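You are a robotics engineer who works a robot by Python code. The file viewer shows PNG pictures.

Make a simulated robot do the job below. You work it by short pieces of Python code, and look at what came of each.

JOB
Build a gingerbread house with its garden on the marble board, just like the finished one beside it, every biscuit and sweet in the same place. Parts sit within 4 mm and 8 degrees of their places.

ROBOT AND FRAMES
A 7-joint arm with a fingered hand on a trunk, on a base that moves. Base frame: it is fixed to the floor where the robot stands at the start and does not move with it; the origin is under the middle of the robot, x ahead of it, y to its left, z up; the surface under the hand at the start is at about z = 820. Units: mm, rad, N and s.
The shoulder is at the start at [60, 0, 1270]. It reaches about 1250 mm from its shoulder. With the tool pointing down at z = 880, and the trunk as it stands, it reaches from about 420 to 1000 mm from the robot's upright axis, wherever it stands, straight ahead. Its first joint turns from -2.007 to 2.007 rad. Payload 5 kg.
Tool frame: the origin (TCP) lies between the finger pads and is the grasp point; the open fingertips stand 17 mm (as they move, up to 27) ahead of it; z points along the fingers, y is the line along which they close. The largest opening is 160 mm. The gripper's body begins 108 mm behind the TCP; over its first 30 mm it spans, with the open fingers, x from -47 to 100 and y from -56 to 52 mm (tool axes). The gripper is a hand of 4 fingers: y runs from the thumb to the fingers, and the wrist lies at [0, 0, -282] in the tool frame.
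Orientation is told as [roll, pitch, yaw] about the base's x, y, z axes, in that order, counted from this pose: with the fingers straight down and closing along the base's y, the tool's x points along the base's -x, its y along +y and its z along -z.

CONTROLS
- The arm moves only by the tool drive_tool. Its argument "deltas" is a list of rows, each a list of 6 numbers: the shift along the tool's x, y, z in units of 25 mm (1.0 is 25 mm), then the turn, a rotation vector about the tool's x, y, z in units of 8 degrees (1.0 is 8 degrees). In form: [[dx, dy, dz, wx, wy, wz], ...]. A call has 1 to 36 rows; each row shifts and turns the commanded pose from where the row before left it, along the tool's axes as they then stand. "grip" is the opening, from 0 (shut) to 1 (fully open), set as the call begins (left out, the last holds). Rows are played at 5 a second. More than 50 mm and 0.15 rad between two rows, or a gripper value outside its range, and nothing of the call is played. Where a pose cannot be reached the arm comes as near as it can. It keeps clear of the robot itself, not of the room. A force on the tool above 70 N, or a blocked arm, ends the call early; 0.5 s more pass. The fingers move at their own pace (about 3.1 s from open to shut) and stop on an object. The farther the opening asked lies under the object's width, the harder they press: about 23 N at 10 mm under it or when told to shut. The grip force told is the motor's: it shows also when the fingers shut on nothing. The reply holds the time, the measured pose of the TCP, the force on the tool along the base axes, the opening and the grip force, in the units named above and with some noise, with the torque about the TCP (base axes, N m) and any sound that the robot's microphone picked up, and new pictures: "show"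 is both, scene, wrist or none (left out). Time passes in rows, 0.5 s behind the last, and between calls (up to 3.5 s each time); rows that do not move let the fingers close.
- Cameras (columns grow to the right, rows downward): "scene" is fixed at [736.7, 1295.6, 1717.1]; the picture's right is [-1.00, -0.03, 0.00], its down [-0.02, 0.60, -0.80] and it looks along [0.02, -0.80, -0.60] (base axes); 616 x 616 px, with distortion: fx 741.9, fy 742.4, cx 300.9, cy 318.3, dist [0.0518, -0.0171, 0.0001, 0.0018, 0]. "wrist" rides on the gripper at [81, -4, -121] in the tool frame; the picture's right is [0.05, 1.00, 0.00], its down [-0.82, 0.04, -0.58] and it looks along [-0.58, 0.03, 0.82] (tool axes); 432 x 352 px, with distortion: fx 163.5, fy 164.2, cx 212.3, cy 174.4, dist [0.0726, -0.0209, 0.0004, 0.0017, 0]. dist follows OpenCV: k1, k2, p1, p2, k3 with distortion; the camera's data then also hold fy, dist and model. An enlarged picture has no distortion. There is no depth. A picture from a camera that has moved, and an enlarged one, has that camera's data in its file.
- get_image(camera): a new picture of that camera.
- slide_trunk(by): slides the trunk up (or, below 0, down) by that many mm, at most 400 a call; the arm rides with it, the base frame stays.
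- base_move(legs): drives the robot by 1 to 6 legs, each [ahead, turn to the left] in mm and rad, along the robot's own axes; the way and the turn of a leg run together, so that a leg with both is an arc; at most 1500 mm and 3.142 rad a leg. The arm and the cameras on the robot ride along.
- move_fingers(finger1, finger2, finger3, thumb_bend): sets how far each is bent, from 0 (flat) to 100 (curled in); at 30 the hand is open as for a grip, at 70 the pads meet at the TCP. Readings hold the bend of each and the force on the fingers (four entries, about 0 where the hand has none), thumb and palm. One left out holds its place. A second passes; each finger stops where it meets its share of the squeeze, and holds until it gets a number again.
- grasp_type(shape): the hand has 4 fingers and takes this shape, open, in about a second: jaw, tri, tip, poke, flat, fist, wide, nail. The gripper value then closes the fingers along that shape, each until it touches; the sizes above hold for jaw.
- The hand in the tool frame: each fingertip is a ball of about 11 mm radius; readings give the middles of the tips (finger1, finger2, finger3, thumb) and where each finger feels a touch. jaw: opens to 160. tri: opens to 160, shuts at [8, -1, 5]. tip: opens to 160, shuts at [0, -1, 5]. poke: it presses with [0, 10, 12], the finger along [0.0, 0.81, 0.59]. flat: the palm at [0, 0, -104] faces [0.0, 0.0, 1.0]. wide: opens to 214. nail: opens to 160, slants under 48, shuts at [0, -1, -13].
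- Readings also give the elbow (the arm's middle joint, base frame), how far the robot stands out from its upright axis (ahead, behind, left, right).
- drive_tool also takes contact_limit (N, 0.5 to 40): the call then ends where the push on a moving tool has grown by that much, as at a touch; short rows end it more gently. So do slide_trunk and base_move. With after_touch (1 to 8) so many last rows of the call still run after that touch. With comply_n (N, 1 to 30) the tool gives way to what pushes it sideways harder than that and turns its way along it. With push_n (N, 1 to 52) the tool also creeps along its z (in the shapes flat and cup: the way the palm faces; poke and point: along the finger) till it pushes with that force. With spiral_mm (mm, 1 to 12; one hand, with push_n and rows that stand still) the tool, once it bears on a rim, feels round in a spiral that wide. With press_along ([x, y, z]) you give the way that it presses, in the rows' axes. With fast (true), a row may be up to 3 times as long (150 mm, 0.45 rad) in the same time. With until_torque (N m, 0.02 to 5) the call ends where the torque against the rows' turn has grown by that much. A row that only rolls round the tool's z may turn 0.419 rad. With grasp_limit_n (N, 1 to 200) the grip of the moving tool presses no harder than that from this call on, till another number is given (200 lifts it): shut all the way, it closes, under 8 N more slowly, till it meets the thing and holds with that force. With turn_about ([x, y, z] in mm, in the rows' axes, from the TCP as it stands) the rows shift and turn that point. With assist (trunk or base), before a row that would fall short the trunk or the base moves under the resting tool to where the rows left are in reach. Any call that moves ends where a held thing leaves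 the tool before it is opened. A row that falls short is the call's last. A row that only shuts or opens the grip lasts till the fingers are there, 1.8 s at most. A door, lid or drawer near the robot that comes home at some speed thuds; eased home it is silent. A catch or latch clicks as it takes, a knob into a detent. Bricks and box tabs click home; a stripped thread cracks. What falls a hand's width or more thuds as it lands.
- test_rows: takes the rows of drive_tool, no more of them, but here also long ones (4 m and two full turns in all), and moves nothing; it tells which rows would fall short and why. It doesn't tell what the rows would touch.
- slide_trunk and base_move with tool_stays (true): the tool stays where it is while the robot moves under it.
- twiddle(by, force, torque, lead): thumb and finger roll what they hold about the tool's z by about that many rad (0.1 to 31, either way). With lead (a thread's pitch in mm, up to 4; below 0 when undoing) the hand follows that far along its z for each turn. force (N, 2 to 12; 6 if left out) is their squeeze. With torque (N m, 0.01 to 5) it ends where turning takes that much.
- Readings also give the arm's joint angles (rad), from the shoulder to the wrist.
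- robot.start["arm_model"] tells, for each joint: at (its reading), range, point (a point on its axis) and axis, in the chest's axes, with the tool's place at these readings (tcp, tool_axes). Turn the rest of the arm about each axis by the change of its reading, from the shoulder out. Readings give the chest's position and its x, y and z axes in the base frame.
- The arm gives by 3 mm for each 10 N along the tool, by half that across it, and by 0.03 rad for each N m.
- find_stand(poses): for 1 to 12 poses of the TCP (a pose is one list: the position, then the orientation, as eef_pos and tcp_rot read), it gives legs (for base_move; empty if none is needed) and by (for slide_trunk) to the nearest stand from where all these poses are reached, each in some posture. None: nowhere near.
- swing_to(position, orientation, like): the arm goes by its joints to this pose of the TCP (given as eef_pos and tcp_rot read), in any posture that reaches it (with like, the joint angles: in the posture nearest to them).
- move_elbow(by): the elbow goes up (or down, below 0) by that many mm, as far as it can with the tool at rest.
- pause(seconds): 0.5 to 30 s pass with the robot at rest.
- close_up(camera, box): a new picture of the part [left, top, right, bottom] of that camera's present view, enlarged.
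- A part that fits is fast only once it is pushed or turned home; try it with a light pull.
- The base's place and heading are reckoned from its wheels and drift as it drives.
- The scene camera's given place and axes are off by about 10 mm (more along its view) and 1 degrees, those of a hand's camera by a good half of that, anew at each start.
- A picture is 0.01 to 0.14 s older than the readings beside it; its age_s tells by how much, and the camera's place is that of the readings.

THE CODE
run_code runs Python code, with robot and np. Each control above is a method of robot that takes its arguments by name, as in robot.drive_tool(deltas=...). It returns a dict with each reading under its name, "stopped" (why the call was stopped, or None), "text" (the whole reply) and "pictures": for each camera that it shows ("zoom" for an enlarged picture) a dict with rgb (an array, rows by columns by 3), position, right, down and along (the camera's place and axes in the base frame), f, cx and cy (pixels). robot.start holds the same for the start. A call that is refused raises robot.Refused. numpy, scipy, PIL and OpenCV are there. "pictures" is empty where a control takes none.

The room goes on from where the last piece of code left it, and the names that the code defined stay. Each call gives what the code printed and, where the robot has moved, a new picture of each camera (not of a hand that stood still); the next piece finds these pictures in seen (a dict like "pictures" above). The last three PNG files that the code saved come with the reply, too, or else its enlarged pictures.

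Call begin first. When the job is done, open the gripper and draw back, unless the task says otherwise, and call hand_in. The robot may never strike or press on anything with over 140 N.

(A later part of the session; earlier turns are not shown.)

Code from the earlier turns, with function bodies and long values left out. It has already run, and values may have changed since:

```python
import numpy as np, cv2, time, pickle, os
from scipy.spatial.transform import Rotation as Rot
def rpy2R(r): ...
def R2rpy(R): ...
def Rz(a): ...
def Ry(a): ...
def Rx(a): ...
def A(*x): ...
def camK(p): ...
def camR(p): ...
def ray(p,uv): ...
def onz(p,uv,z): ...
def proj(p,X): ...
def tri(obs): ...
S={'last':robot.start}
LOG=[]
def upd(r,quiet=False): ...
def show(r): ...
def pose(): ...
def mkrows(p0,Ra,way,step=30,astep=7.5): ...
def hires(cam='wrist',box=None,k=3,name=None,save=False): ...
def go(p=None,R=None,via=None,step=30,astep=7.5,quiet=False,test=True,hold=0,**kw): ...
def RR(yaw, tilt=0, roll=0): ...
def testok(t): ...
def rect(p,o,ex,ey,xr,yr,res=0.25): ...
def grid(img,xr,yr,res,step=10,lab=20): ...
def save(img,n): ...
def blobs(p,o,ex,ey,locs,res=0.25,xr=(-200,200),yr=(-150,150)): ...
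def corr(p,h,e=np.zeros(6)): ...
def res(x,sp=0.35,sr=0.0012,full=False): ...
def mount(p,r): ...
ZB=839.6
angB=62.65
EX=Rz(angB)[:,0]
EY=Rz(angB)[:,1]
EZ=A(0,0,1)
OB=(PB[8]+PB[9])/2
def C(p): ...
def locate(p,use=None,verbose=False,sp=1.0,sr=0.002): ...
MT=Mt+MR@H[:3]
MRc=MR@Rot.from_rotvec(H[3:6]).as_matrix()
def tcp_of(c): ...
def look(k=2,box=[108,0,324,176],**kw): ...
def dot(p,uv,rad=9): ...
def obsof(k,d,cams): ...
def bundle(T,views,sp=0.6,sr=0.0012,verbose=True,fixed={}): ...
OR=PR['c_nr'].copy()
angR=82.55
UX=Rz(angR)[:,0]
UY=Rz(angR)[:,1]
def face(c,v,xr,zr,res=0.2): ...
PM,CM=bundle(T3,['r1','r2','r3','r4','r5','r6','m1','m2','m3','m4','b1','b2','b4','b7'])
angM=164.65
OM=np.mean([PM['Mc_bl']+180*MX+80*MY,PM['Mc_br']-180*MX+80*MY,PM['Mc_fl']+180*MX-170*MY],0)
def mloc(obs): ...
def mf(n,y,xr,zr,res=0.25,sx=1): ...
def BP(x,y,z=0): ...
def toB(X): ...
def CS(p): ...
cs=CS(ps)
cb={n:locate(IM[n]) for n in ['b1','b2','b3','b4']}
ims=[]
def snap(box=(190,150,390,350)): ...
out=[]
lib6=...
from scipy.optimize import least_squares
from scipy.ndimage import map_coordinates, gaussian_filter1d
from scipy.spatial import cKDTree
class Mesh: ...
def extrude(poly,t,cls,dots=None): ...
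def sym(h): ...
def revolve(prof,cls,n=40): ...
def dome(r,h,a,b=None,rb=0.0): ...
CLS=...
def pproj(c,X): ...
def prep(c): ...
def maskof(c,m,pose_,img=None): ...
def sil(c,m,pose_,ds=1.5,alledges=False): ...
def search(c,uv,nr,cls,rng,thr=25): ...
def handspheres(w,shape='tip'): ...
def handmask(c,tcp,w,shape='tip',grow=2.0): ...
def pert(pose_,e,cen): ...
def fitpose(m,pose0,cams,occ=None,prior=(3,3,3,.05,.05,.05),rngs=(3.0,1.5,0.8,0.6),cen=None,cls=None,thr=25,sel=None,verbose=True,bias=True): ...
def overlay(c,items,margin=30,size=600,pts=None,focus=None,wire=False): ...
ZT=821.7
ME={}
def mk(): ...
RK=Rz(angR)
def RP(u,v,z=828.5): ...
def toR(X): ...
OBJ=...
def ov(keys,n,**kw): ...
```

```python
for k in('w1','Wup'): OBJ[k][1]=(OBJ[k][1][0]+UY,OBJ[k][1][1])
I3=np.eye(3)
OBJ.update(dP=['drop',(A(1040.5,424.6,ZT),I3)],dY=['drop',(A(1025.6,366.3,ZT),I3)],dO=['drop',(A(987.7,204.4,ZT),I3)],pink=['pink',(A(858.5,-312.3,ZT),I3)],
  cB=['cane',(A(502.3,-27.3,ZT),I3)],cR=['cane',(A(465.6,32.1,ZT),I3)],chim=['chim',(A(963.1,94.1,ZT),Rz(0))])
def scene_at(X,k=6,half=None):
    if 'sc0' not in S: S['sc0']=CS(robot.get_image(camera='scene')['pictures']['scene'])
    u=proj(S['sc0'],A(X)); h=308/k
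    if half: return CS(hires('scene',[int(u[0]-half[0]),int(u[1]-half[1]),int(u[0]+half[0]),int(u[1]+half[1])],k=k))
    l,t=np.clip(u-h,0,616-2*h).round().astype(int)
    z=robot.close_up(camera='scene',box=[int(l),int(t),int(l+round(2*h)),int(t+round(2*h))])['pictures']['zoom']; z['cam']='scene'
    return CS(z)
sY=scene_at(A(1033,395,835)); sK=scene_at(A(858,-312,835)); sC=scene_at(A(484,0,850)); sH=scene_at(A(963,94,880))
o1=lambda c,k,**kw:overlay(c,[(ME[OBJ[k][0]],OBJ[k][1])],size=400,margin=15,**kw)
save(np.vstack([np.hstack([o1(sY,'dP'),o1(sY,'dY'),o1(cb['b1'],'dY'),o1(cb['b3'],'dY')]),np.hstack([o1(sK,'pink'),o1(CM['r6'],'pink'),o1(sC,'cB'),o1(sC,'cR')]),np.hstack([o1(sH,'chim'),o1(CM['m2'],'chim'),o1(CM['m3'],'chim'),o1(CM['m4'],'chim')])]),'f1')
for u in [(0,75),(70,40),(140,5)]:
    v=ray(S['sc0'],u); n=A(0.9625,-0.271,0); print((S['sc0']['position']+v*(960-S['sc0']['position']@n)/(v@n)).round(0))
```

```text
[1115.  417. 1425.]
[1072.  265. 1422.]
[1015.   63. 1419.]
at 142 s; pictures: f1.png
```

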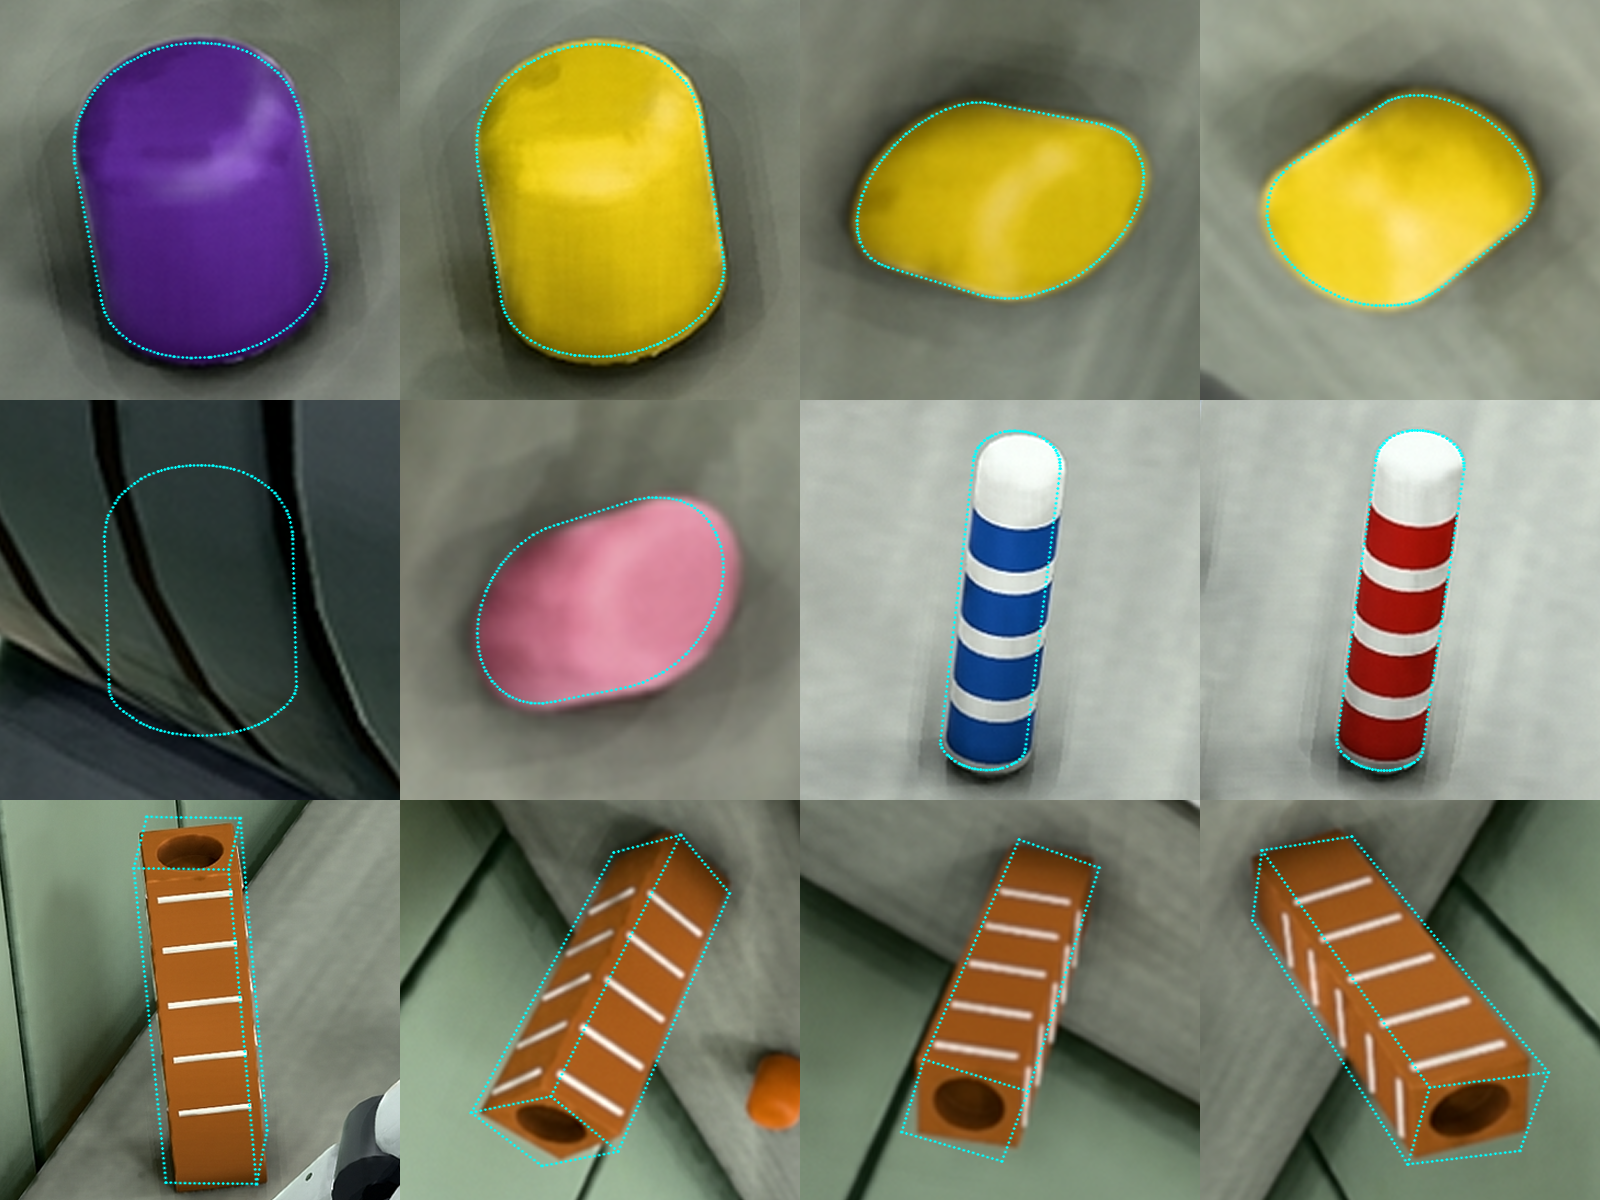

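```python
ME['drop']=revolve(dome(11,26,5,5,0),'brown'); ME['pink']=revolve(dome(9,24,4.5,4.5,0),'pink'); ME['cane']=revolve(dome(7.5,64,4,4,0),'any'); ME['chim']=extrude(sym([(14,0),(14,114)]),28,'brown')
flat=(3,3,0.3,.001,.001,.001)
for k,cl,cams in [('dY','brown',[sY,cb['b1'],cb['b3'],cb['b2']]),('dP','purple',[sY,cb['b1'],cb['b3'],cb['b2']]),('dO','brown',[cs,CM['m4'],CM['m3'],CM['m1']]),('pink','pink',[cs,CM['r6'],CM['r3'],CM['r2']]),('cB','blue',[sC,CM['m4']]),('cR','red',[sC,CM['m4']])]:
    OBJ[k][1]=fitpose(ME[OBJ[k][0]],OBJ[k][1],cams,prior=flat,cls=cl); print(k,OBJ[k][1][0].round(2))
OBJ['chim'][1]=fitpose(ME['chim'],(OBJ['chim'][1][0],Rz(10)),[sH,CM['m2'],CM['m3'],CM['m4']],prior=(3,3,1,.001,.001,.2)); print(OBJ['chim'][1][0],Rot.from_matrix(OBJ['chim'][1][1]).as_euler('xyz',degrees=True))
a=onz(CM['r3'],(276,300),ZT+8); b=onz(CM['r6'],(130,298),ZT+8); d=(a-b)/np.linalg.norm(a-b); print(a,b,np.linalg.norm(a-b))
OBJ['roll']=['roll',((a+b)/2,Rz(np.degrees(np.arctan2(d[1],d[0])))@Ry(90))]
lib7=r'''
GOAL={'door':('door',0,59,-10,Rz(0)),'gF':('gable',0,45,-10,Rz(0)),'gB':('gable',0,-45,-10,Rz(0)),'wL':('wall',-48,0,0,Rz(90)),'wR':('wall',48,0,0,Rz(90)),
 'rL':('roof',-68.8,0,53.8,Ry(45)@Rz(90)),'rR':('roof',68.8,0,53.8,Ry(-45)@Rz(90)),'roll':('roll',0,0,102.5,Rx(90)),'man':('man',115,105,-10,Rz(0)),
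 'Wlo':('tlo',-128,107,-10,Rz(0)),'Wup':('tup',-128,107,0,Rz(90)),'Glo':('tlo',132,-10,-10,Rz(0)),'Gup':('tup',132,-10,0,Rz(90)),'chim':('chim',-112,-20,-10,Rz(0)),'pink':('pink',-112,-20,96,Rz(0)),
 'dY':('drop',-46,143,-10,Rz(0)),'dO':('drop',0,143,-10,Rz(0)),'dP':('drop',46,143,-10,Rz(0)),'cB':('cane',-50,101,-10,Rz(0)),'cR':('cane',50,101,-10,Rz(0))}
def goal(k,o=None,ang=None):
    m,x,y,z,R=GOAL[k]; Q=Rz(angB if ang is None else ang); return ((OB if o is None else o)+Q@A(x,y,z),Q@R)
WN=A(0.9625,-0.271,0)
def clearance(t,R,w,shape='tip',skip=(),held=None,top=3):
    S_=handspheres(w,shape); X=S_[:,:3]@R.T+t; out={}
    def put(k,d): i=d.argmin(); out[k]=(round(float(d[i]),1),int(S_[i,4]))
    put('table',X[:,2]-S_[:,3]-ZT); put('wall',955-X@WN-S_[:,3])
    for k,o,a,lo,hi,z in[('board',OB,angB,(-180,-80),(180,170),ZB),('mboard',OM,angM,(-180,-80),(180,170),ZB),('rack',OR,angR,(0,-241),(422,0),837)]:
        L=((X-o)@Rz(a))[:,:2]; dd=np.c_[np.maximum(np.maximum(A(lo)-L,L-A(hi)),0),np.maximum(X[:,2]-z,0)]; put(k,np.linalg.norm(dd,axis=1)-S_[:,3])
    for k,(m,p) in list(OBJ.items())+[('M'+k,(GOAL[k][0],goal(k,OM,angM))) for k in GOAL]:
        if k in skip or np.linalg.norm((p[0]-t)[:2])>330: continue
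        if not hasattr(ME[m],'kd'): ME[m].kd=cKDTree(ME[m].cloud)
        put(k,ME[m].kd.query((X-p[0])@p[1])[0]-S_[:,3])
    return sorted([(v[0],k,v[1]) for k,v in out.items()])[:top]
PIN=A(0,-1,5)   # middle between the two tips, tool frame
def tcp_for(X,R): return A(X)-R@PIN
def mv(p=None,R=None,via=None,step=30,astep=7.5,quiet=False,test=True,hold=1,gain=0.4,**kw):
    """like go, from the tracked commanded pose"""
    if S.get('cmd') is None: S['cmd']=pose()
    p0,Ra=S['cmd']; p=p0 if p is None else A(p)
    way=list(via or [])+[(p,R)]
    for _,Rw in way: R=Rw if Rw is not None else (R if R is not None else None)
    Rend=Ra
    for _,Rw in way: Rend=Rend if Rw is None else Rw
    rows=mkrows(p0,Ra,way,step,astep)+[[0.]*6]*hold
    for i in range(0,len(rows),36):
        ch=rows[i:i+36]
        if test:
            t=robot.test_rows(deltas=ch)
            if not testok(t):
                if i>0: S['cmd']=None
                raise RuntimeError('test_rows: '+t['text'])
        out=upd(robot.drive_tool(deltas=ch,**kw),quiet)
        if out['stopped']: S['cmd']=pose(); return out
    pm,Rm=pose(); e=pm-p
    if np.linalg.norm(e)>6: print('!! off by',e.round(1)); gain=1
    S['cmd']=(p+gain*e,Rot.from_rotvec(gain*Rot.from_matrix(Rm@Rend.T).as_rotvec()).as_matrix()@Rend)
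    return out
def rel(d=(0,0,0),dR=None,about=None,**kw):
    if S.get('cmd') is None: S['cmd']=pose()
    p0,Ra=S['cmd']; kw.setdefault('gain',0); kw.setdefault('test',False)
    if dR is None: return mv(p0+A(d),Ra,**kw)
    about=p0 if about is None else about
    return mv(about+dR@(p0-about)+A(d),dR@Ra,**kw)
def grip(mm,n=4,quiet=False,**kw):
    return upd(robot.drive_tool(deltas=[[0.]*6]*n,grip=float(mm)/160,**kw),quiet)
def reach(p,R,via=None):
    p0,Ra=pose(); t=robot.test_rows(deltas=mkrows(p0,Ra,list(via or [])+[(A(p),R)],step=300,astep=40)); return t['text'].split('\n')[0]
'''
open('lib7.py','w').write(lib7); exec(lib7)
for k in('dY','dP','dO'):
    for yaw,tilt in[(-15,12),(14,12),(25,15),(40,15)]:
        R=RR(yaw,tilt,2.5); t=tcp_for(OBJ[k][1][0]+A(0,0,17),R); print(k,yaw,tilt,clearance(t,R,34,skip=[k]),reach(t,R))
```

```text
fit {'n': [70, 68, 70, 70], 'mad': [0.03, 0.12, 0.08, 0.1], 'bias': [-0.07, -0.12, -0.09, -0.06], 'sd': [0.04, 0.03, 0.05, 0.06, 0.06, 0.06]}
dY [1025.53  366.26  821.67]
  fit {'n': [70, 68, 70, 70], 'mad': [0.03, 0.09, 0.11, 0.15], 'bias': [-0.09, -0.15, -0.23, -0.13], 'sd': [0.04, 0.03, 0.05, 0.06, 0.06, 0.06]}
dP [1040.33  424.52  821.65]
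  fit {'n': [70, 68, 68, 70], 'mad': [0.12, 0.09, 0.13, 0.18], 'bias': [-0.12, -0.22, -0.34, -0.09], 'sd': [0.04, 0.03, 0.06, 0.06, 0.06, 0.06]}
dO [987.75 204.28 822.  ]
  fit {'n': [68, 66, 66, 66], 'mad': [0.22, 0.19, 0.06, 0.07], 'bias': [0.2, 0.03, -0.01, 0.05], 'sd': [0.04, 0.03, 0.05, 0.06, 0.06, 0.06]}
pink [ 858.91 -312.63  821.35]
  fit {'n': [70, 67], 'mad': [0.03, 1.02], 'bias': [-0.03, -0.3], 'sd': [0.07, 0.27, 0.19, 0.06, 0.05, 0.06]}
cB [501.06 -28.97 822.5 ]
  fit {'n': [72, 71], 'mad': [0.04, 0.77], 'bias': [-0.04, -0.35], 'sd': [0.06, 0.15, 0.13, 0.06, 0.05, 0.06]}
cR [465.17  30.21 823.06]
  fit {'n': [212, 211, 211, 212], 'mad': [0.13, 0.18, 0.18, 0.09], 'bias': [0.16, -0.23, -0.29, -0.16], 'sd': [0.02, 0.02, 0.03, 0.02, 0.02, 0.11]}
[963.10762032  94.43532476 820.37295176] [-0.0323907  -0.05282893 12.61721139]
[ 497.89321967 -198.48431445  829.7       ] [ 459.38708796 -340.74759463  829.7       ] 147.38237027975046
dY -15 12 [(-0.4, 'dP', 0), (5.3, 'table', 1), (33.0, 'wall', 2)] every row is in reach
dY 14 12 [(5.2, 'board', 2), (5.3, 'table', 1), (12.5, 'dP', 0)] every row is in reach
dY 25 15 [(3.4, 'board', 2), (5.3, 'table', 1), (19.5, 'dP', 0)] every row is in reach
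dY 40 15 [(3.4, 'board', 2), (5.3, 'table', 1), (7.8, 'wall', 1)] every row is in reach
dP -15 12 [(0.3, 'dY', 1), (5.2, 'table', 1), (34.5, 'wall', 2)] every row is in reach
dP 14 12 [(5.2, 'board', 2), (5.2, 'table', 1), (7.0, 'dY', 1)] every row is in reach
dP 25 15 [(3.4, 'board', 2), (5.2, 'table', 1), (12.7, 'dY', 1)] every row is in reach
dP 40 15 [(3.4, 'board', 2), (5.2, 'table', 1), (9.3, 'wall', 1)] every row is in reach
dO -15 12 [(5.6, 'table', 1), (22.1, 'chim', 1), (25.5, 'wall', 2)] every row is in reach
dO 14 12 [(5.6, 'table', 1), (15.5, 'wall', 3), (17.6, 'Mchim', 4)] every row is in reach
dO 25 15 [(5.6, 'table', 1), (13.6, 'wall', 1), (16.8, 'Mchim', 4)] every row is in reach
dO 40 15 [(0.2, 'wall', 1), (5.6, 'table', 1), (8.9, 'chim', 3)] every row is in reach
at 142 s; pictures: scene, wrist
```

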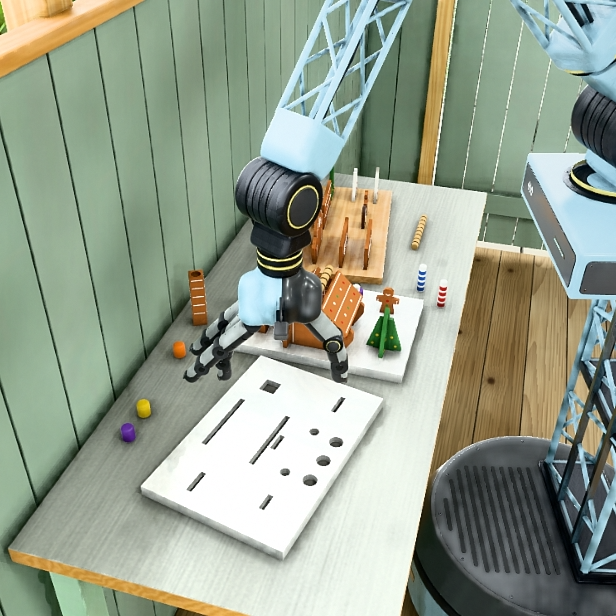

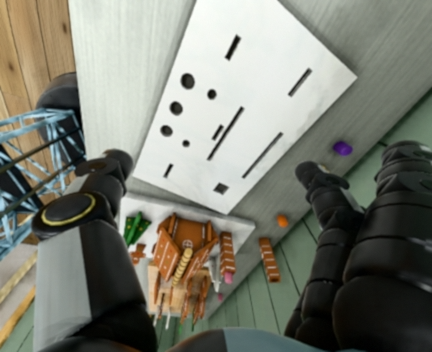

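```python
grip(34,n=10)
k='dY'; R=RR(10,10,2.5); X=OBJ[k][1][0]+A(0,0,18.5)
print(clearance(tcp_for(X,R),R,34,skip=[k]))
mv([880,400,1000],R)
r=mv(tcp_for(X+A(0,0,45),R),R,hold=2); print(r['joint angles'],r['elbow'],r['fingertips'])
def wz(X=None,k=4,name=None):
    """one enlarged wrist tile about the point X (base frame; default the pinch point)"""
    t,R=pose(); X=t+R@PIN if X is None else A(X)
    Y=(R.T@(X-t)-MT)@MRc; u=A(212.3,174.4)+163.8*Y[:2]/Y[2]; hw=A(216,176)/k
    l=np.clip(u-hw,0,A(432,352)-2*hw).round().astype(int)
    z=robot.close_up(camera='wrist',box=[int(l[0]),int(l[1]),int(l[0]+round(2*hw[0])),int(l[1]+round(2*hw[1]))])['pictures']['zoom']; z['cam']='wrist'
    return C(z)
c=wz(k=3); 
def tips_overlay(c,scale=2):
    c=prep(c); t,R=tcp_of(c); im=cv2.resize(c['rgb'],None,fx=scale,fy=scale,interpolation=cv2.INTER_CUBIC)
    for q in S['last']['fingertips']:
        Xw=t+R@A(q); v=Xw-c['position']; d=np.linalg.norm(v); v/=d; a=np.cross(v,[0,0,1.]); a/=np.linalg.norm(a); b=np.cross(v,a)
        for th in np.linspace(0,2*np.pi,40):
            u=(pproj(c,Xw+11*(np.cos(th)*a+np.sin(th)*b))+0.5)*scale-0.5; cv2.circle(im,(int(u[0]),int(u[1])),1,(0,255,255),-1)
    return im
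save(tips_overlay(c),'f1')
pp=fitpose(ME['drop'],OBJ[k][1],[c],prior=flat); print(pp[0]-OBJ[k][1][0], tcp_of(c)[0]-pose()[0])
```

```text
t 146.0 p [782.1, 480.1, 1020.8] rpy [-6.000e-02  2.900e-01 -9.001e+01] F [-0.6, 0.7, 0.1] w 34.5 gf 0.1  []
[(6.8, 'table', 1), (8.7, 'board', 2), (10.3, 'dP', 0)]
t 149.5 p [879.0, 400.3, 999.5] rpy [ 2.52 -9.91  9.97] F [-0.5, 0.7, -0.2] w 34.5 gf 0.0  []
t 151.4 p [1021.8, 367.8, 888.6] rpy [ 2.52 -9.91  9.85] F [0.0, -0.2, -0.1] w 34.5 gf 0.1  []
[0.12, 1.121, 0.63, 1.461, -0.906, 0.665, -0.887] [699.7, 111.4, 1453.2] [[30.0, 122.3, -12.8], [0.1, 26.9, 6.0], [-30.7, 125.4, -14.7], [0.0, -29.7, 4.1]]
  fit {'n': [68], 'mad': [0.06], 'bias': [0.04], 'sd': [0.19, 0.07, 0.29, 0.06, 0.06, 0.06]}
[ 0.71039256  0.43343047 -0.03897516] [ 0.5463827  -0.38656114  1.22905047]
at 151 s; pictures: scene, wrist, f1.png
```

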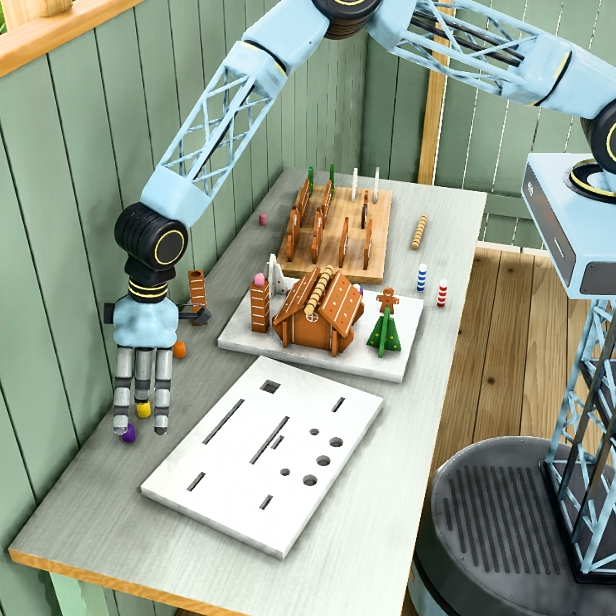

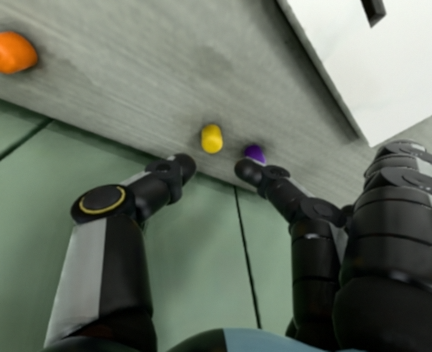

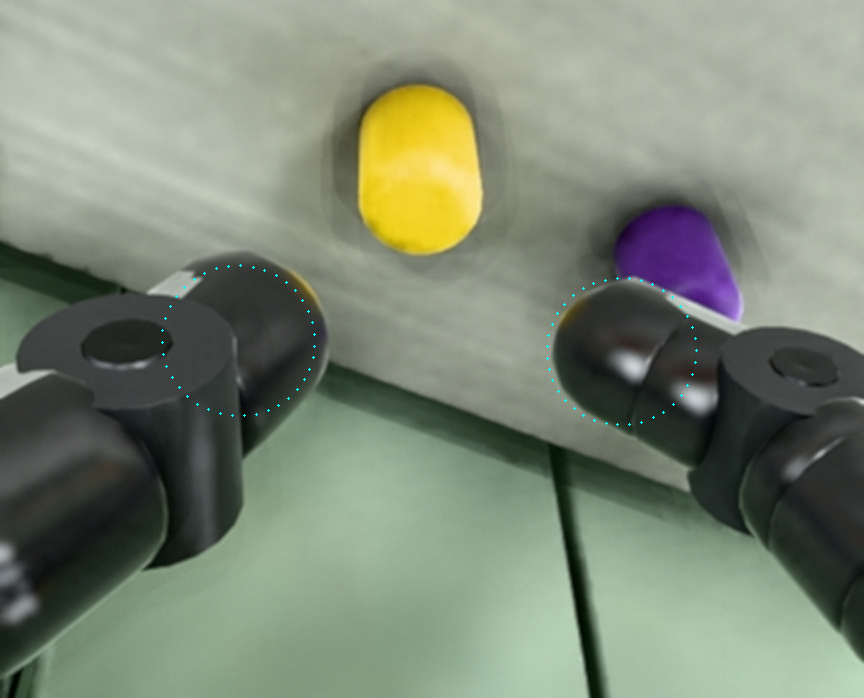

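```python
PIN=A(0,0,5)
src=open('lib6.py').read().replace("(L((-24,-4),(-84,-4)),11.5)","(L((-24,-4),(-84,-4)),13)"); open('lib6.py','w').write(src); exec(src); mk2=None
t,Rt=tcp_of(c); tgt=tcp_for(pp[0]+A(0,0,18.5),Rt); d=tgt-t; print(d)
r=rel([d[0],d[1],-20]); r=rel([0,0,d[2]+20],step=5,contact_limit=4)
c=wz(k=3); pp=fitpose(ME['drop'],OBJ[k][1],[c],occ=[handmask(prep(c),tcp_of(c),34)],prior=flat); t,Rt=tcp_of(c); print('pinch point rel. to drop',(t+Rt@PIN-pp[0]).round(2), ((t+Rt@PIN-pp[0]-A(0,0,18.5))@Rt).round(2))
save(tips_overlay(c),'f1')
```

```text
[  3.09076845  -1.08011276 -44.77191381]
t 152.0 p [1025.4, 366.6, 870.5] rpy [  2.52 -10.03   9.85] F [-0.1, 0.8, 0.0] w 34.5 gf 0.1  []
t 153.4 p [1024.8, 367.5, 844.8] rpy [ 2.52 -9.91  9.85] F [-0.6, 0.3, 0.2] w 34.5 gf 0.0  []
  fit {'n': [70], 'mad': [0.03], 'bias': [-0.13], 'sd': [0.25, 0.08, 0.29, 0.06, 0.06, 0.06]}
pinch point rel. to drop [ 1.43  0.74 18.26] [-1.47  0.46  0.52]
at 153 s; pictures: scene, wrist, f1.png
```

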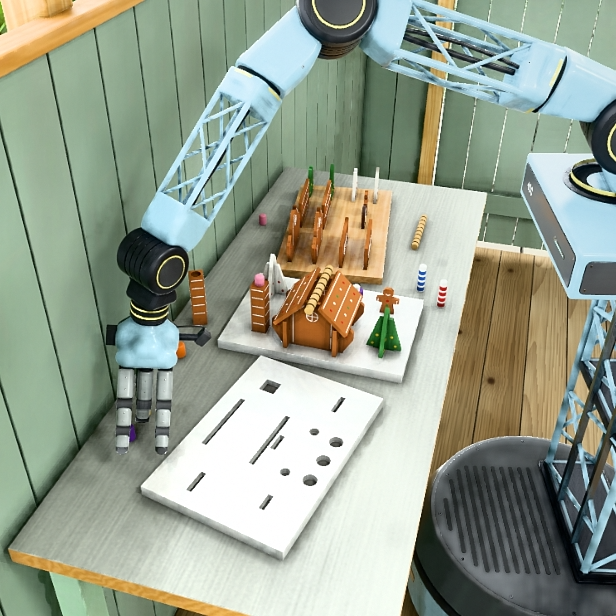

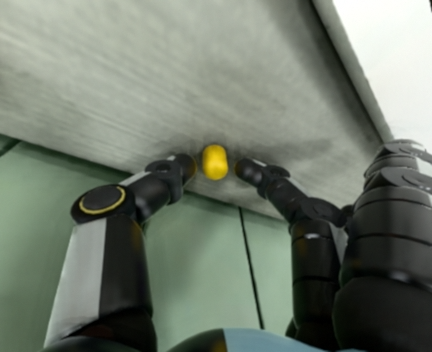

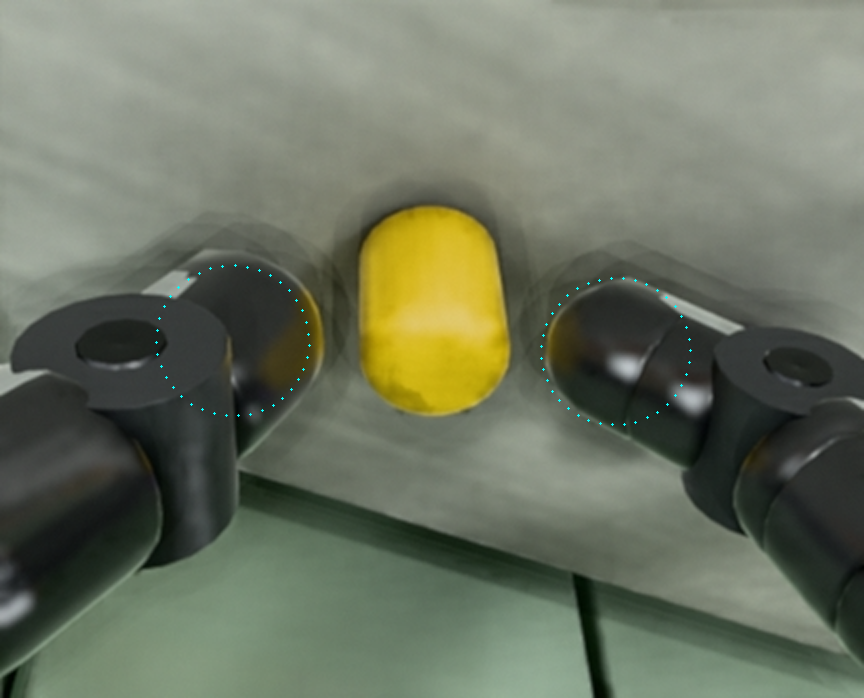

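```python
rel([-0.8,-0.4,0])
r=grip(8,n=8,grasp_limit_n=10); print(r['text'])
c0=wz(k=4)
rel([0,0,30],step=8)
c1=wz(k=4); r=S['last']; print(r['fingertips'],r['finger forces'])
def inhand(c,m,p0,w,**kw):
    t,R=tcp_of(c); pp=fitpose(m,p0,[c],occ=[handmask(prep(c),(t,R),w,grow=1)],**kw); return (R.T@(pp[0]-t),R.T@pp[1]),pp
h0,pp0=inhand(c0,ME['drop'],OBJ[k][1],22,prior=(2,2,1,.05,.05,.001)); print(h0[0].round(2),h0[1][:,2].round(3))
t,Rt=tcp_of(c1); h1,pp1=inhand(c1,ME['drop'],(t+Rt@h0[0],Rt@h0[1]),22,prior=(1,1,1,.1,.1,.001)); print(h1[0].round(2),h1[1][:,2].round(3),pp1[1][:,2].round(3))
save(np.hstack([overlay(c0,[(ME['drop'],pp0)],margin=70),overlay(c1,[(ME['drop'],pp1)],margin=70)]),'f1')
```

```text
t 154.4 p [1024.9, 367.5, 844.5] rpy [  2.52 -10.03   9.85] F [-0.1, -0.7, -0.5] w 34.5 gf 0.1  []
t 156.8 p [1024.9, 367.5, 844.4] rpy [  2.52 -10.03   9.85] F [-0.8, -0.8, 0.0] w 21.4 gf 10.4  []
clock: 156.8
eef_pos: [1024.9, 367.5, 844.4]
tcp_rot: [0.044, -0.175, 0.172]
force: [-0.8, -0.8, 0.0]
mean force: [-0.08, 0.07, -0.01]
wrist_torque: [0.0, 0.01, 0.01]
grip_width: 21.4
gripper_force: 10.4
shape: tip
bend: [18.0, 66.0, 27.0, 65.0]
finger forces: [0.1, 7.3, 0.0, 0.1, 7.4, 0.1]
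fingertips: [[29.7, 103.5, 0.9], [-1.0, 19.0, 5.1], [-30.7, 95.1, 3.8], [0.7, -21.3, 2.9]]
touch: [-, [1.2, 11.4, 4.8], -, [1.2, -11.0, 4.2]]
joint angles: [0.096, 1.18, 0.592, 1.428, -0.925, 0.623, -0.878]
elbow: [710.8, 124.3, 1429.4]
joints allow a turn about the tool's z of: [5.236, -2.269]
trunk travel left (down, up): [-625.0, 365.0]
robot x, y, heading: [180.2, 150.2, -0.013]
stands out: [878.0, 310.0, 350.0, 350.0]
chest position: [177.5, 149.9, 1269.5]
chest axes: [[0.9999, -0.012, -0.0001], [0.012, 0.9999, -0.0001], [0.0001, 0.0001, 1.0]]
t 158.1 p [1026.4, 366.6, 875.4] rpy [  2.52 -10.03   9.85] F [0.0, -0.2, -0.6] w 21.4 gf 9.6  []
[[29.7, 103.5, 0.9], [-1.0, 19.0, 5.1], [-30.7, 95.1, 3.8], [0.7, -21.3, 2.9]] [0.0, 7.4, 0.0, 0.0, 7.4, 0.1]
  fit {'n': [48], 'mad': [0.02], 'bias': [0.01], 'sd': [0.77, 0.29, 0.75, 0.74, 1.43, 0.06]}
[ 4.16 -0.68 22.22] [-0.178  0.052 -0.983]
  fit {'n': [47], 'mad': [0.03], 'bias': [-0.05], 'sd': [0.65, 0.27, 0.63, 0.8, 1.59, 0.06]}
[ 4.35 -0.64 22.18] [-0.192  0.051 -0.98 ] [0.017 0.011 1.   ]
at 158 s; pictures: scene, wrist, f1.png
```

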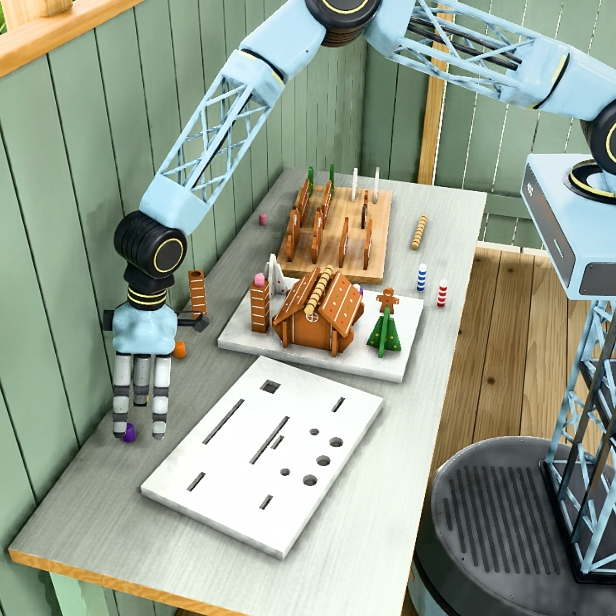

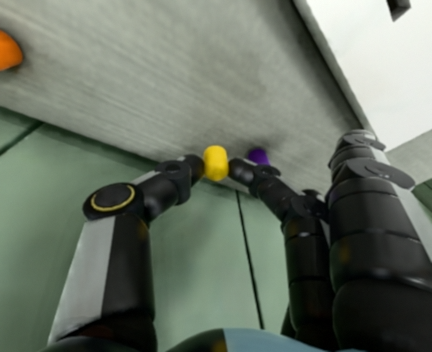

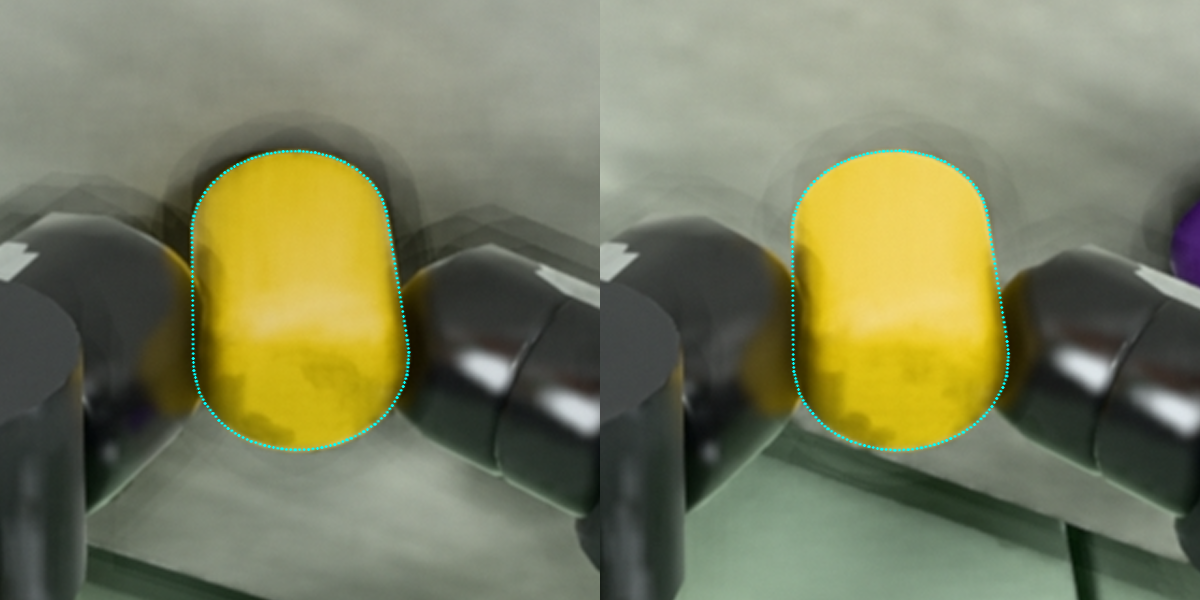

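```python
for l in LOG[-6:]: print(l['clock'],l['bend'],l['finger forces'],l.get('touch'))
S['hold']=(k,h1)
def tool_for(partpose,h):
    R=partpose[1]@h[1].T; return partpose[0]-R@h[0],R
mv([1000,370,960])
R=RR(62.65,10,2.5); g=goal('dY')
t=g[0]+A(0,0,10+25)-R@h1[0]
mv([800,420,960],R)
r=mv(t,R,hold=2); print(r['bend'],r['fingertips'],r['joint angles'])
pw=hires('wrist',[108,0,324,200],k=4,name='tmp',save=True)
sz=scene_at(g[0]+A(0,0,25)); save(sz['rgb'],'f1')
```

```text
151.4 [2.0, 62.0, 2.0, 61.0] [0.0, 0.0, 0.1, 0.1, 0.0, 0.0] None
152.0 [2.0, 62.0, 2.0, 61.0] [0.0, 0.1, 0.0, 0.0, 0.1, 0.0] None
153.4 [2.0, 62.0, 2.0, 61.0] [0.0, 0.0, 0.0, 0.0, 0.0, 0.1] None
154.4 [2.0, 62.0, 2.0, 61.0] [0.0, 0.0, 0.0, 0.1, 0.1, 0.0] None
156.8 [18.0, 66.0, 27.0, 65.0] [0.1, 7.3, 0.0, 0.1, 7.4, 0.1] [None, [1.2, 11.4, 4.8], None, [1.2, -11.0, 4.2]]
158.1 [18.0, 66.0, 27.0, 65.0] [0.0, 7.4, 0.0, 0.0, 7.4, 0.1] [None, [0.9, 11.4, 4.1], None, [1.4, -11.3, 3.9]]
t 159.4 p [999.6, 371.2, 959.6] rpy [  2.52 -10.03   9.85] F [0.3, -0.5, -0.3] w 21.4 gf 10.5  []
t 161.7 p [798.9, 418.4, 961.6] rpy [  2.29 -10.03  62.91] F [0.7, -0.2, 0.2] w 21.4 gf 9.2  []
t 163.2 p [693.9, 444.9, 886.7] rpy [ 2.52 -9.97 62.68] F [0.4, -0.6, -0.1] w 21.4 gf 10.3  []
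[18.0, 66.0, 27.0, 65.0] [[30.8, 103.6, 1.6], [-1.0, 19.0, 5.1], [-30.7, 95.1, 3.8], [0.7, -21.3, 2.9]] [0.033, 0.887, 0.641, 2.183, -1.368, 0.34, -0.963]
at 163 s; pictures: scene, wrist, tmp.png, f1.png
```

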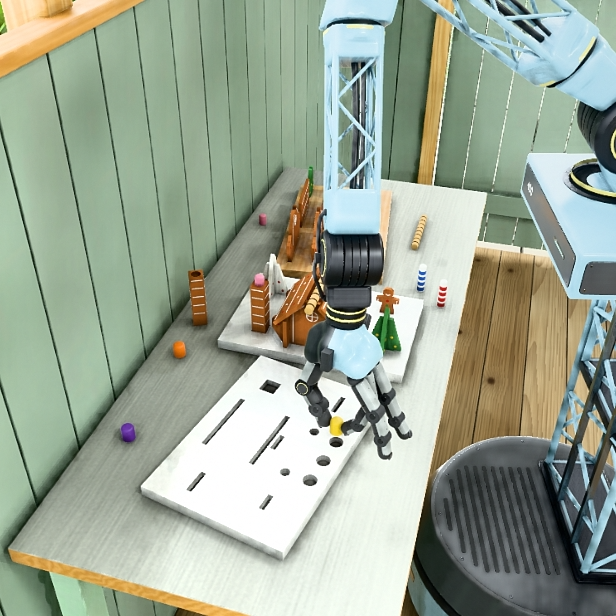

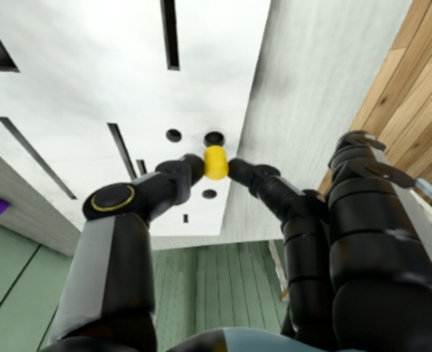

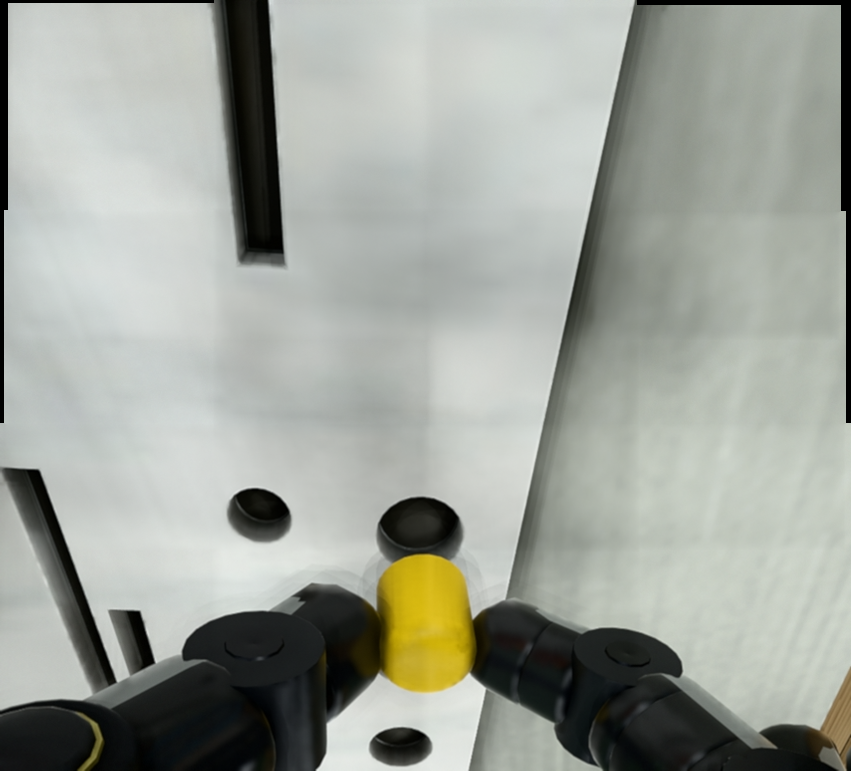

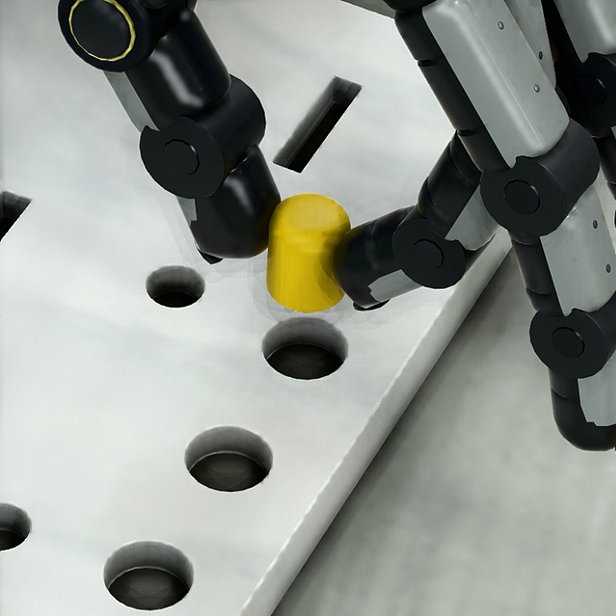

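```python
lib8=r'''
SOCK={'dY':(-46,143,11.6),'dO':(0,143,11.6),'dP':(46,143,11.6),'cB':(-50,101,8.1),'cR':(50,101,8.1),'Wlo':(-128,107,20.6,4.6),'man':(115,105,14.6,4.6),'door':(0,59,16.6,4.6),'gF':(0,45,60.6,4.6),'gB':(0,-45,60.6,4.6),'chim':(-112,-20,14.6,14.6),'Glo':(132,-10,20.6,4.6),'board':(0,45,180,125)}
def rimpts(k):
    s=SOCK[k]; P=[];N=[]
    if len(s)==3:
        for a in np.linspace(0,2*np.pi,int(s[2]*4),endpoint=False): n=A(np.cos(a),np.sin(a)); P.append(A(s[:2])+s[2]*n); N.append(n)
    else:
        ds=8 if k=='board' else 1.5
        for ax in(0,1):
            L=s[3-ax]-1.3
            for sg in(-1,1):
                for u in np.linspace(-L,L,int(2*L/(ds*(2 if L>50 and k!='board' else 1)))+1):
                    q=np.zeros(2); q[ax]=sg*s[2+ax]; q[1-ax]=u; n=np.zeros(2); n[ax]=sg*(-1 if k=='board' else 1); P.append(A(s[:2])+q); N.append(n)
    P=np.array(P);N=np.array(N); M=np.array([EX,EY]); return OB+P@M,N@M
def cpert(c,e):
    q=dict(c); Rn=Rot.from_rotvec(e[3:6]).as_matrix()@camR(c).T; q['position']=c['position']+e[:3]; q['right'],q['down'],q['along']=Rn.T; q['_R']=Rn.T; return q
def occmask(c,items,grow=1.5,hand=None):
    M=np.zeros(c['rgb'].shape[:2],np.uint8)
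    for m,p in items:
        if ((p[0]-c['position'])@c['_R'][2])>60: maskof(c,m,p,M)
    sc=c['f']/(200 if c['cam']=='wrist' else 1250); r=int(np.ceil(grow*sc))
    if r>0: M=cv2.dilate(M,cv2.getStructuringElement(cv2.MORPH_ELLIPSE,(2*r+1,2*r+1)))
    if hand is not None: M|=hand
    return M
def hmask(c,tcp,grow=2.0):
    M=handmask(c,tcp,S['last']['grip_width'],'tip' if S['last']['shape']=='tip' else 'jaw',grow)
    return M
def near(X,rad=300,skip=()): return [(ME[m],p) for k,(m,p) in OBJ.items() if k not in skip and np.linalg.norm(p[0][:2]-X[:2])<rad]
DONE=[]
def locate2(c,occ,sp=0.7,sr=0.0015,verbose=True,rngs=(2.0,1.0,0.6)):
    c=prep(c); c['_f']=c['rgb'].astype(np.float32); ks=[k for k in SOCK if k not in DONE]
    PN=[rimpts(k) for k in ks]; P=np.vstack([a for a,b in PN]); N=np.vstack([b for a,b in PN]); isb=np.concatenate([[k=='board']*len(a) for k,(a,b) in zip(ks,PN)]); x=np.zeros(7)
    h,w=c['rgb'].shape[:2]
    for rg in rngs:
        q=cpert(c,x); dep=(P-q['position'])@q['_R'][2]; uv=pproj(q,P)
        k=(dep>30)&(uv[:,0]>10)&(uv[:,1]>10)&(uv[:,0]<w-10)&(uv[:,1]<h-10)
        k&=map_coordinates(occ,[uv[:,1],uv[:,0]],order=0,cval=1)==0
        # board edges only where the side face is hidden
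        k&=~(isb&(((q['position']-P)*N).sum(1)<0))
        Pk,Nk,uv,sc=P[k],N[k],uv[k],c['f']/dep[k]
        if len(Pk)<8: print('  locate2: too few'); return c
        tg=pproj(q,Pk+0.1*np.cross(Nk,EZ))-uv; tg/=np.linalg.norm(tg,axis=1)[:,None]; nr=np.c_[tg[:,1],-tg[:,0]]
        nr*=np.sign(((pproj(q,Pk+0.1*Nk)-uv)*nr).sum(1))[:,None]
        off,ok,st=search(q,uv,nr,'dark',max(2.5,rg*np.median(sc)),22)
        Pk,Q,nr,sc=Pk[ok],(uv+off[:,None]*nr)[ok],nr[ok],sc[ok]
        def f(x,raw=False):
            r=(((pproj(cpert(c,x),Pk)-Q)*nr).sum(1)+x[6])/sc
            if raw: return r
            s0=max(0.12,rg*0.2); r=np.sign(r)*np.sqrt(np.log1p((r/s0)**2))*0.6
            return np.r_[r,x[:3]/sp,x[3:6]/sr,x[6]/0.5]
        s=least_squares(f,x,x_scale=[1,1,1,.003,.003,.003,1]); x=s.x
    if verbose: print('  loc',c['cam'],'n',len(Pk),'mad %.2f'%np.median(np.abs(f(x,True))),'e',x[:3].round(2),(x[3:6]*1e3).round(1),'b %.2f'%x[6])
    S['locpts']=Q
    return cpert(c,x)
def measure(k,wbox=(108,0,324,200),wk=4,sk=6,shalf=None,cls=None,prior=(1,1,1,.03,.03,.03),use_scene=True,sel=None,pic='f1',thr=25,upd_hold=True,rngs=(2.0,1.2,0.8,0.6),focus=None,margin=40,occgrow=0.0):
    """pose of the held part from both cameras"""
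    m=ME[OBJ[k][0]]; h=S['hold'][1]
    cw=prep(C(hires('wrist',list(wbox),k=wk))); t,R=tcp_of(cw); p0=(t+R@h[0],R@h[1])
    hm=hmask(cw,(t,R))
    cw=locate2(cw,occmask(cw,near(t,skip=[k])+[(m,p0)],2.5,hm)); t,R=tcp_of(cw); p0=(t+R@h[0],R@h[1])
    cams=[cw]; occ=[hmask(cw,(t,R),1.0)]
    if use_scene:
        cs_=prep(scene_at(p0[0]+p0[1]@m.V.mean(0),k=sk,half=shalf)); cams.append(cs_)
        front=[(mm,pp) for mm,pp in near(t,skip=[k]) if (pp[0]-p0[0])@cs_['_R'][2]<-12]
        occ.append(occmask(cs_,front,1.0,hmask(cs_,(t,R),1.0)))
    pp=fitpose(m,p0,cams,occ=occ,prior=prior,cls=cls,sel=sel,thr=thr,rngs=rngs)
    hn=(R.T@(pp[0]-t),R.T@pp[1])
    print('  in hand',hn[0].round(2),'change',(hn[0]-h[0]).round(2),Rot.from_matrix(hn[1]@h[1].T).as_rotvec(degrees=True).round(2))
    if upd_hold: S['hold']=(k,hn)
    OBJ[k][1]=pp; S['tcpv']=(t,R); S['cams']=cams
    if pic: save(np.hstack([overlay(c,[(m,pp)],margin=margin,pts=d[1],size=700,focus=focus) for c,d in zip(cams,S['fitdata'])]),pic)
    return pp
def err(pp,g):
    """offset of the part from the goal, in board axes; turn in degrees about the board axes"""
    Q=Rz(angB); best=None
    for a in(0,180):
        rv=Rot.from_matrix(pp[1]@(g[1]@Rz(a)).T).as_rotvec(degrees=True)
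        if best is None or np.linalg.norm(rv)<np.linalg.norm(best): best=rv
    return (pp[0]-g[0])@Q,best@Q
'''
open('lib8.py','w').write(lib8); exec(lib8)
pp=measure('dY',prior=(1,1,1,.05,.05,.001))
print((pp[0]-g[0])@Rz(angB),np.degrees(pp[1][:,2]@Rz(angB))[:2], S['tcpv'][0]-pose()[0])
```

```text
loc wrist n 232 mad 0.05 e [ 0.05  0.97 -0.33] [-0.6  1.2 -0.1] b -0.20
  fit {'n': [48, 45], 'mad': [0.07, 0.04], 'bias': [-0.14, -0.05], 'sd': [0.09, 0.19, 0.05, 1.16, 0.44, 0.06]}
  in hand [ 4.5  -0.65 21.85] change [ 0.15 -0.02 -0.32] [ 0.24 -0.24 -0.05]
[-0.44745684 -0.45175948 34.48942989] [0.79658959 0.73066278] [ 1.02142347  0.58390284 -0.3004738 ]
at 163 s; pictures: f1.png
```

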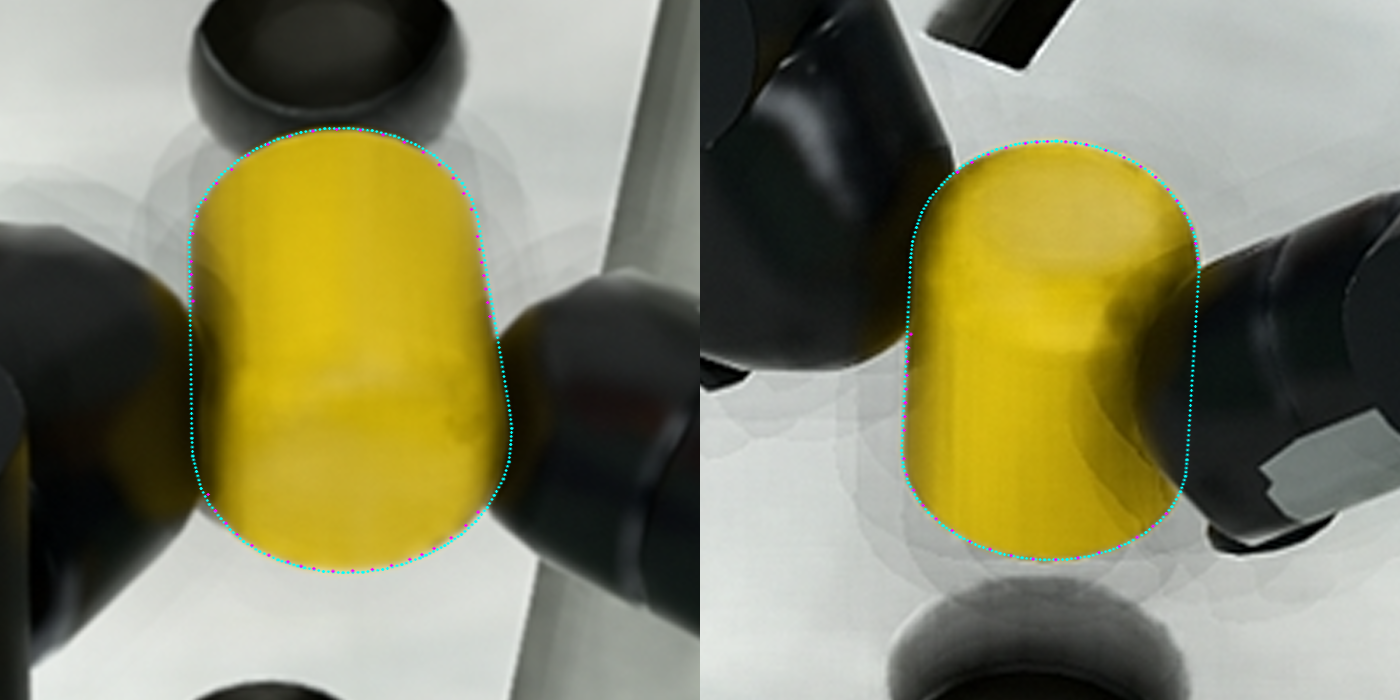

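```python
def align(k,g,hz,tol=0.3,n=5,**kw):
    for i in range(n):
        pp=measure(k,**kw); e=(pp[0]-g[0])@Rz(angB)
        print(k,'err',e.round(2),'tilt',np.degrees(pp[1][:,2]@Rz(angB))[:2].round(1))
        if np.linalg.norm(e[:2])<tol and abs(e[2]-hz)<1.0: return pp
        if i<n-1: rel(Rz(angB)@A(-e[0],-e[1],hz-e[2])*(1 if i==0 else 0.8),quiet=True,step=10)
    return pp
e=(pp[0]-g[0]); rel([-e[0],-e[1],12.5-e[2]],step=8)
pp=align('dY',g,11.3,prior=(.5,.5,.5,.02,.02,.001))
```

```text
t 164.1 p [696.3, 445.7, 865.0] rpy [ 2.52 -9.91 62.97] F [-0.5, -0.3, -1.1] w 21.4 gf 10.2  []
  loc wrist n 164 mad 0.06 e [ 1.2   0.64 -0.32] [-0.6  1.  -0.5] b -0.15
  fit {'n': [47, 42], 'mad': [0.1, 0.04], 'bias': [-0.06, -0.03], 'sd': [0.08, 0.15, 0.05, 0.85, 0.41, 0.06]}
  in hand [ 4.63 -0.65 21.75] change [ 0.13  0.   -0.1 ] [0.   0.17 0.01]
dY err [ 0.78 -0.2  12.91] tilt [1.1 0.7]
  loc wrist n 149 mad 0.04 e [ 0.4   0.72 -0.24] [-0.3  0.7  0.4] b -0.21
  fit {'n': [46, 43], 'mad': [0.05, 0.02], 'bias': [-0.06, -0.03], 'sd': [0.08, 0.14, 0.05, 0.81, 0.38, 0.06]}
  in hand [ 4.59 -0.68 21.8 ] change [-0.04 -0.03  0.05] [-0.15 -0.05  0.02]
dY err [1.000e-02 3.800e-01 1.163e+01] tilt [1.  0.6]
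  loc wrist n 149 mad 0.04 e [ 0.39  0.61 -0.17] [-0.5  0.7  0.4] b -0.22
  fit {'n': [46, 43], 'mad': [0.05, 0.02], 'bias': [-0.06, -0.03], 'sd': [0.08, 0.14, 0.05, 0.82, 0.38, 0.06]}
  in hand [ 4.57 -0.68 21.81] change [-0.02 -0.    0.01] [-0.01 -0.09 -0.  ]
dY err [ 0.05  0.24 11.56] tilt [0.9 0.6]
at 165 s; pictures: scene, wrist, f1.png
```

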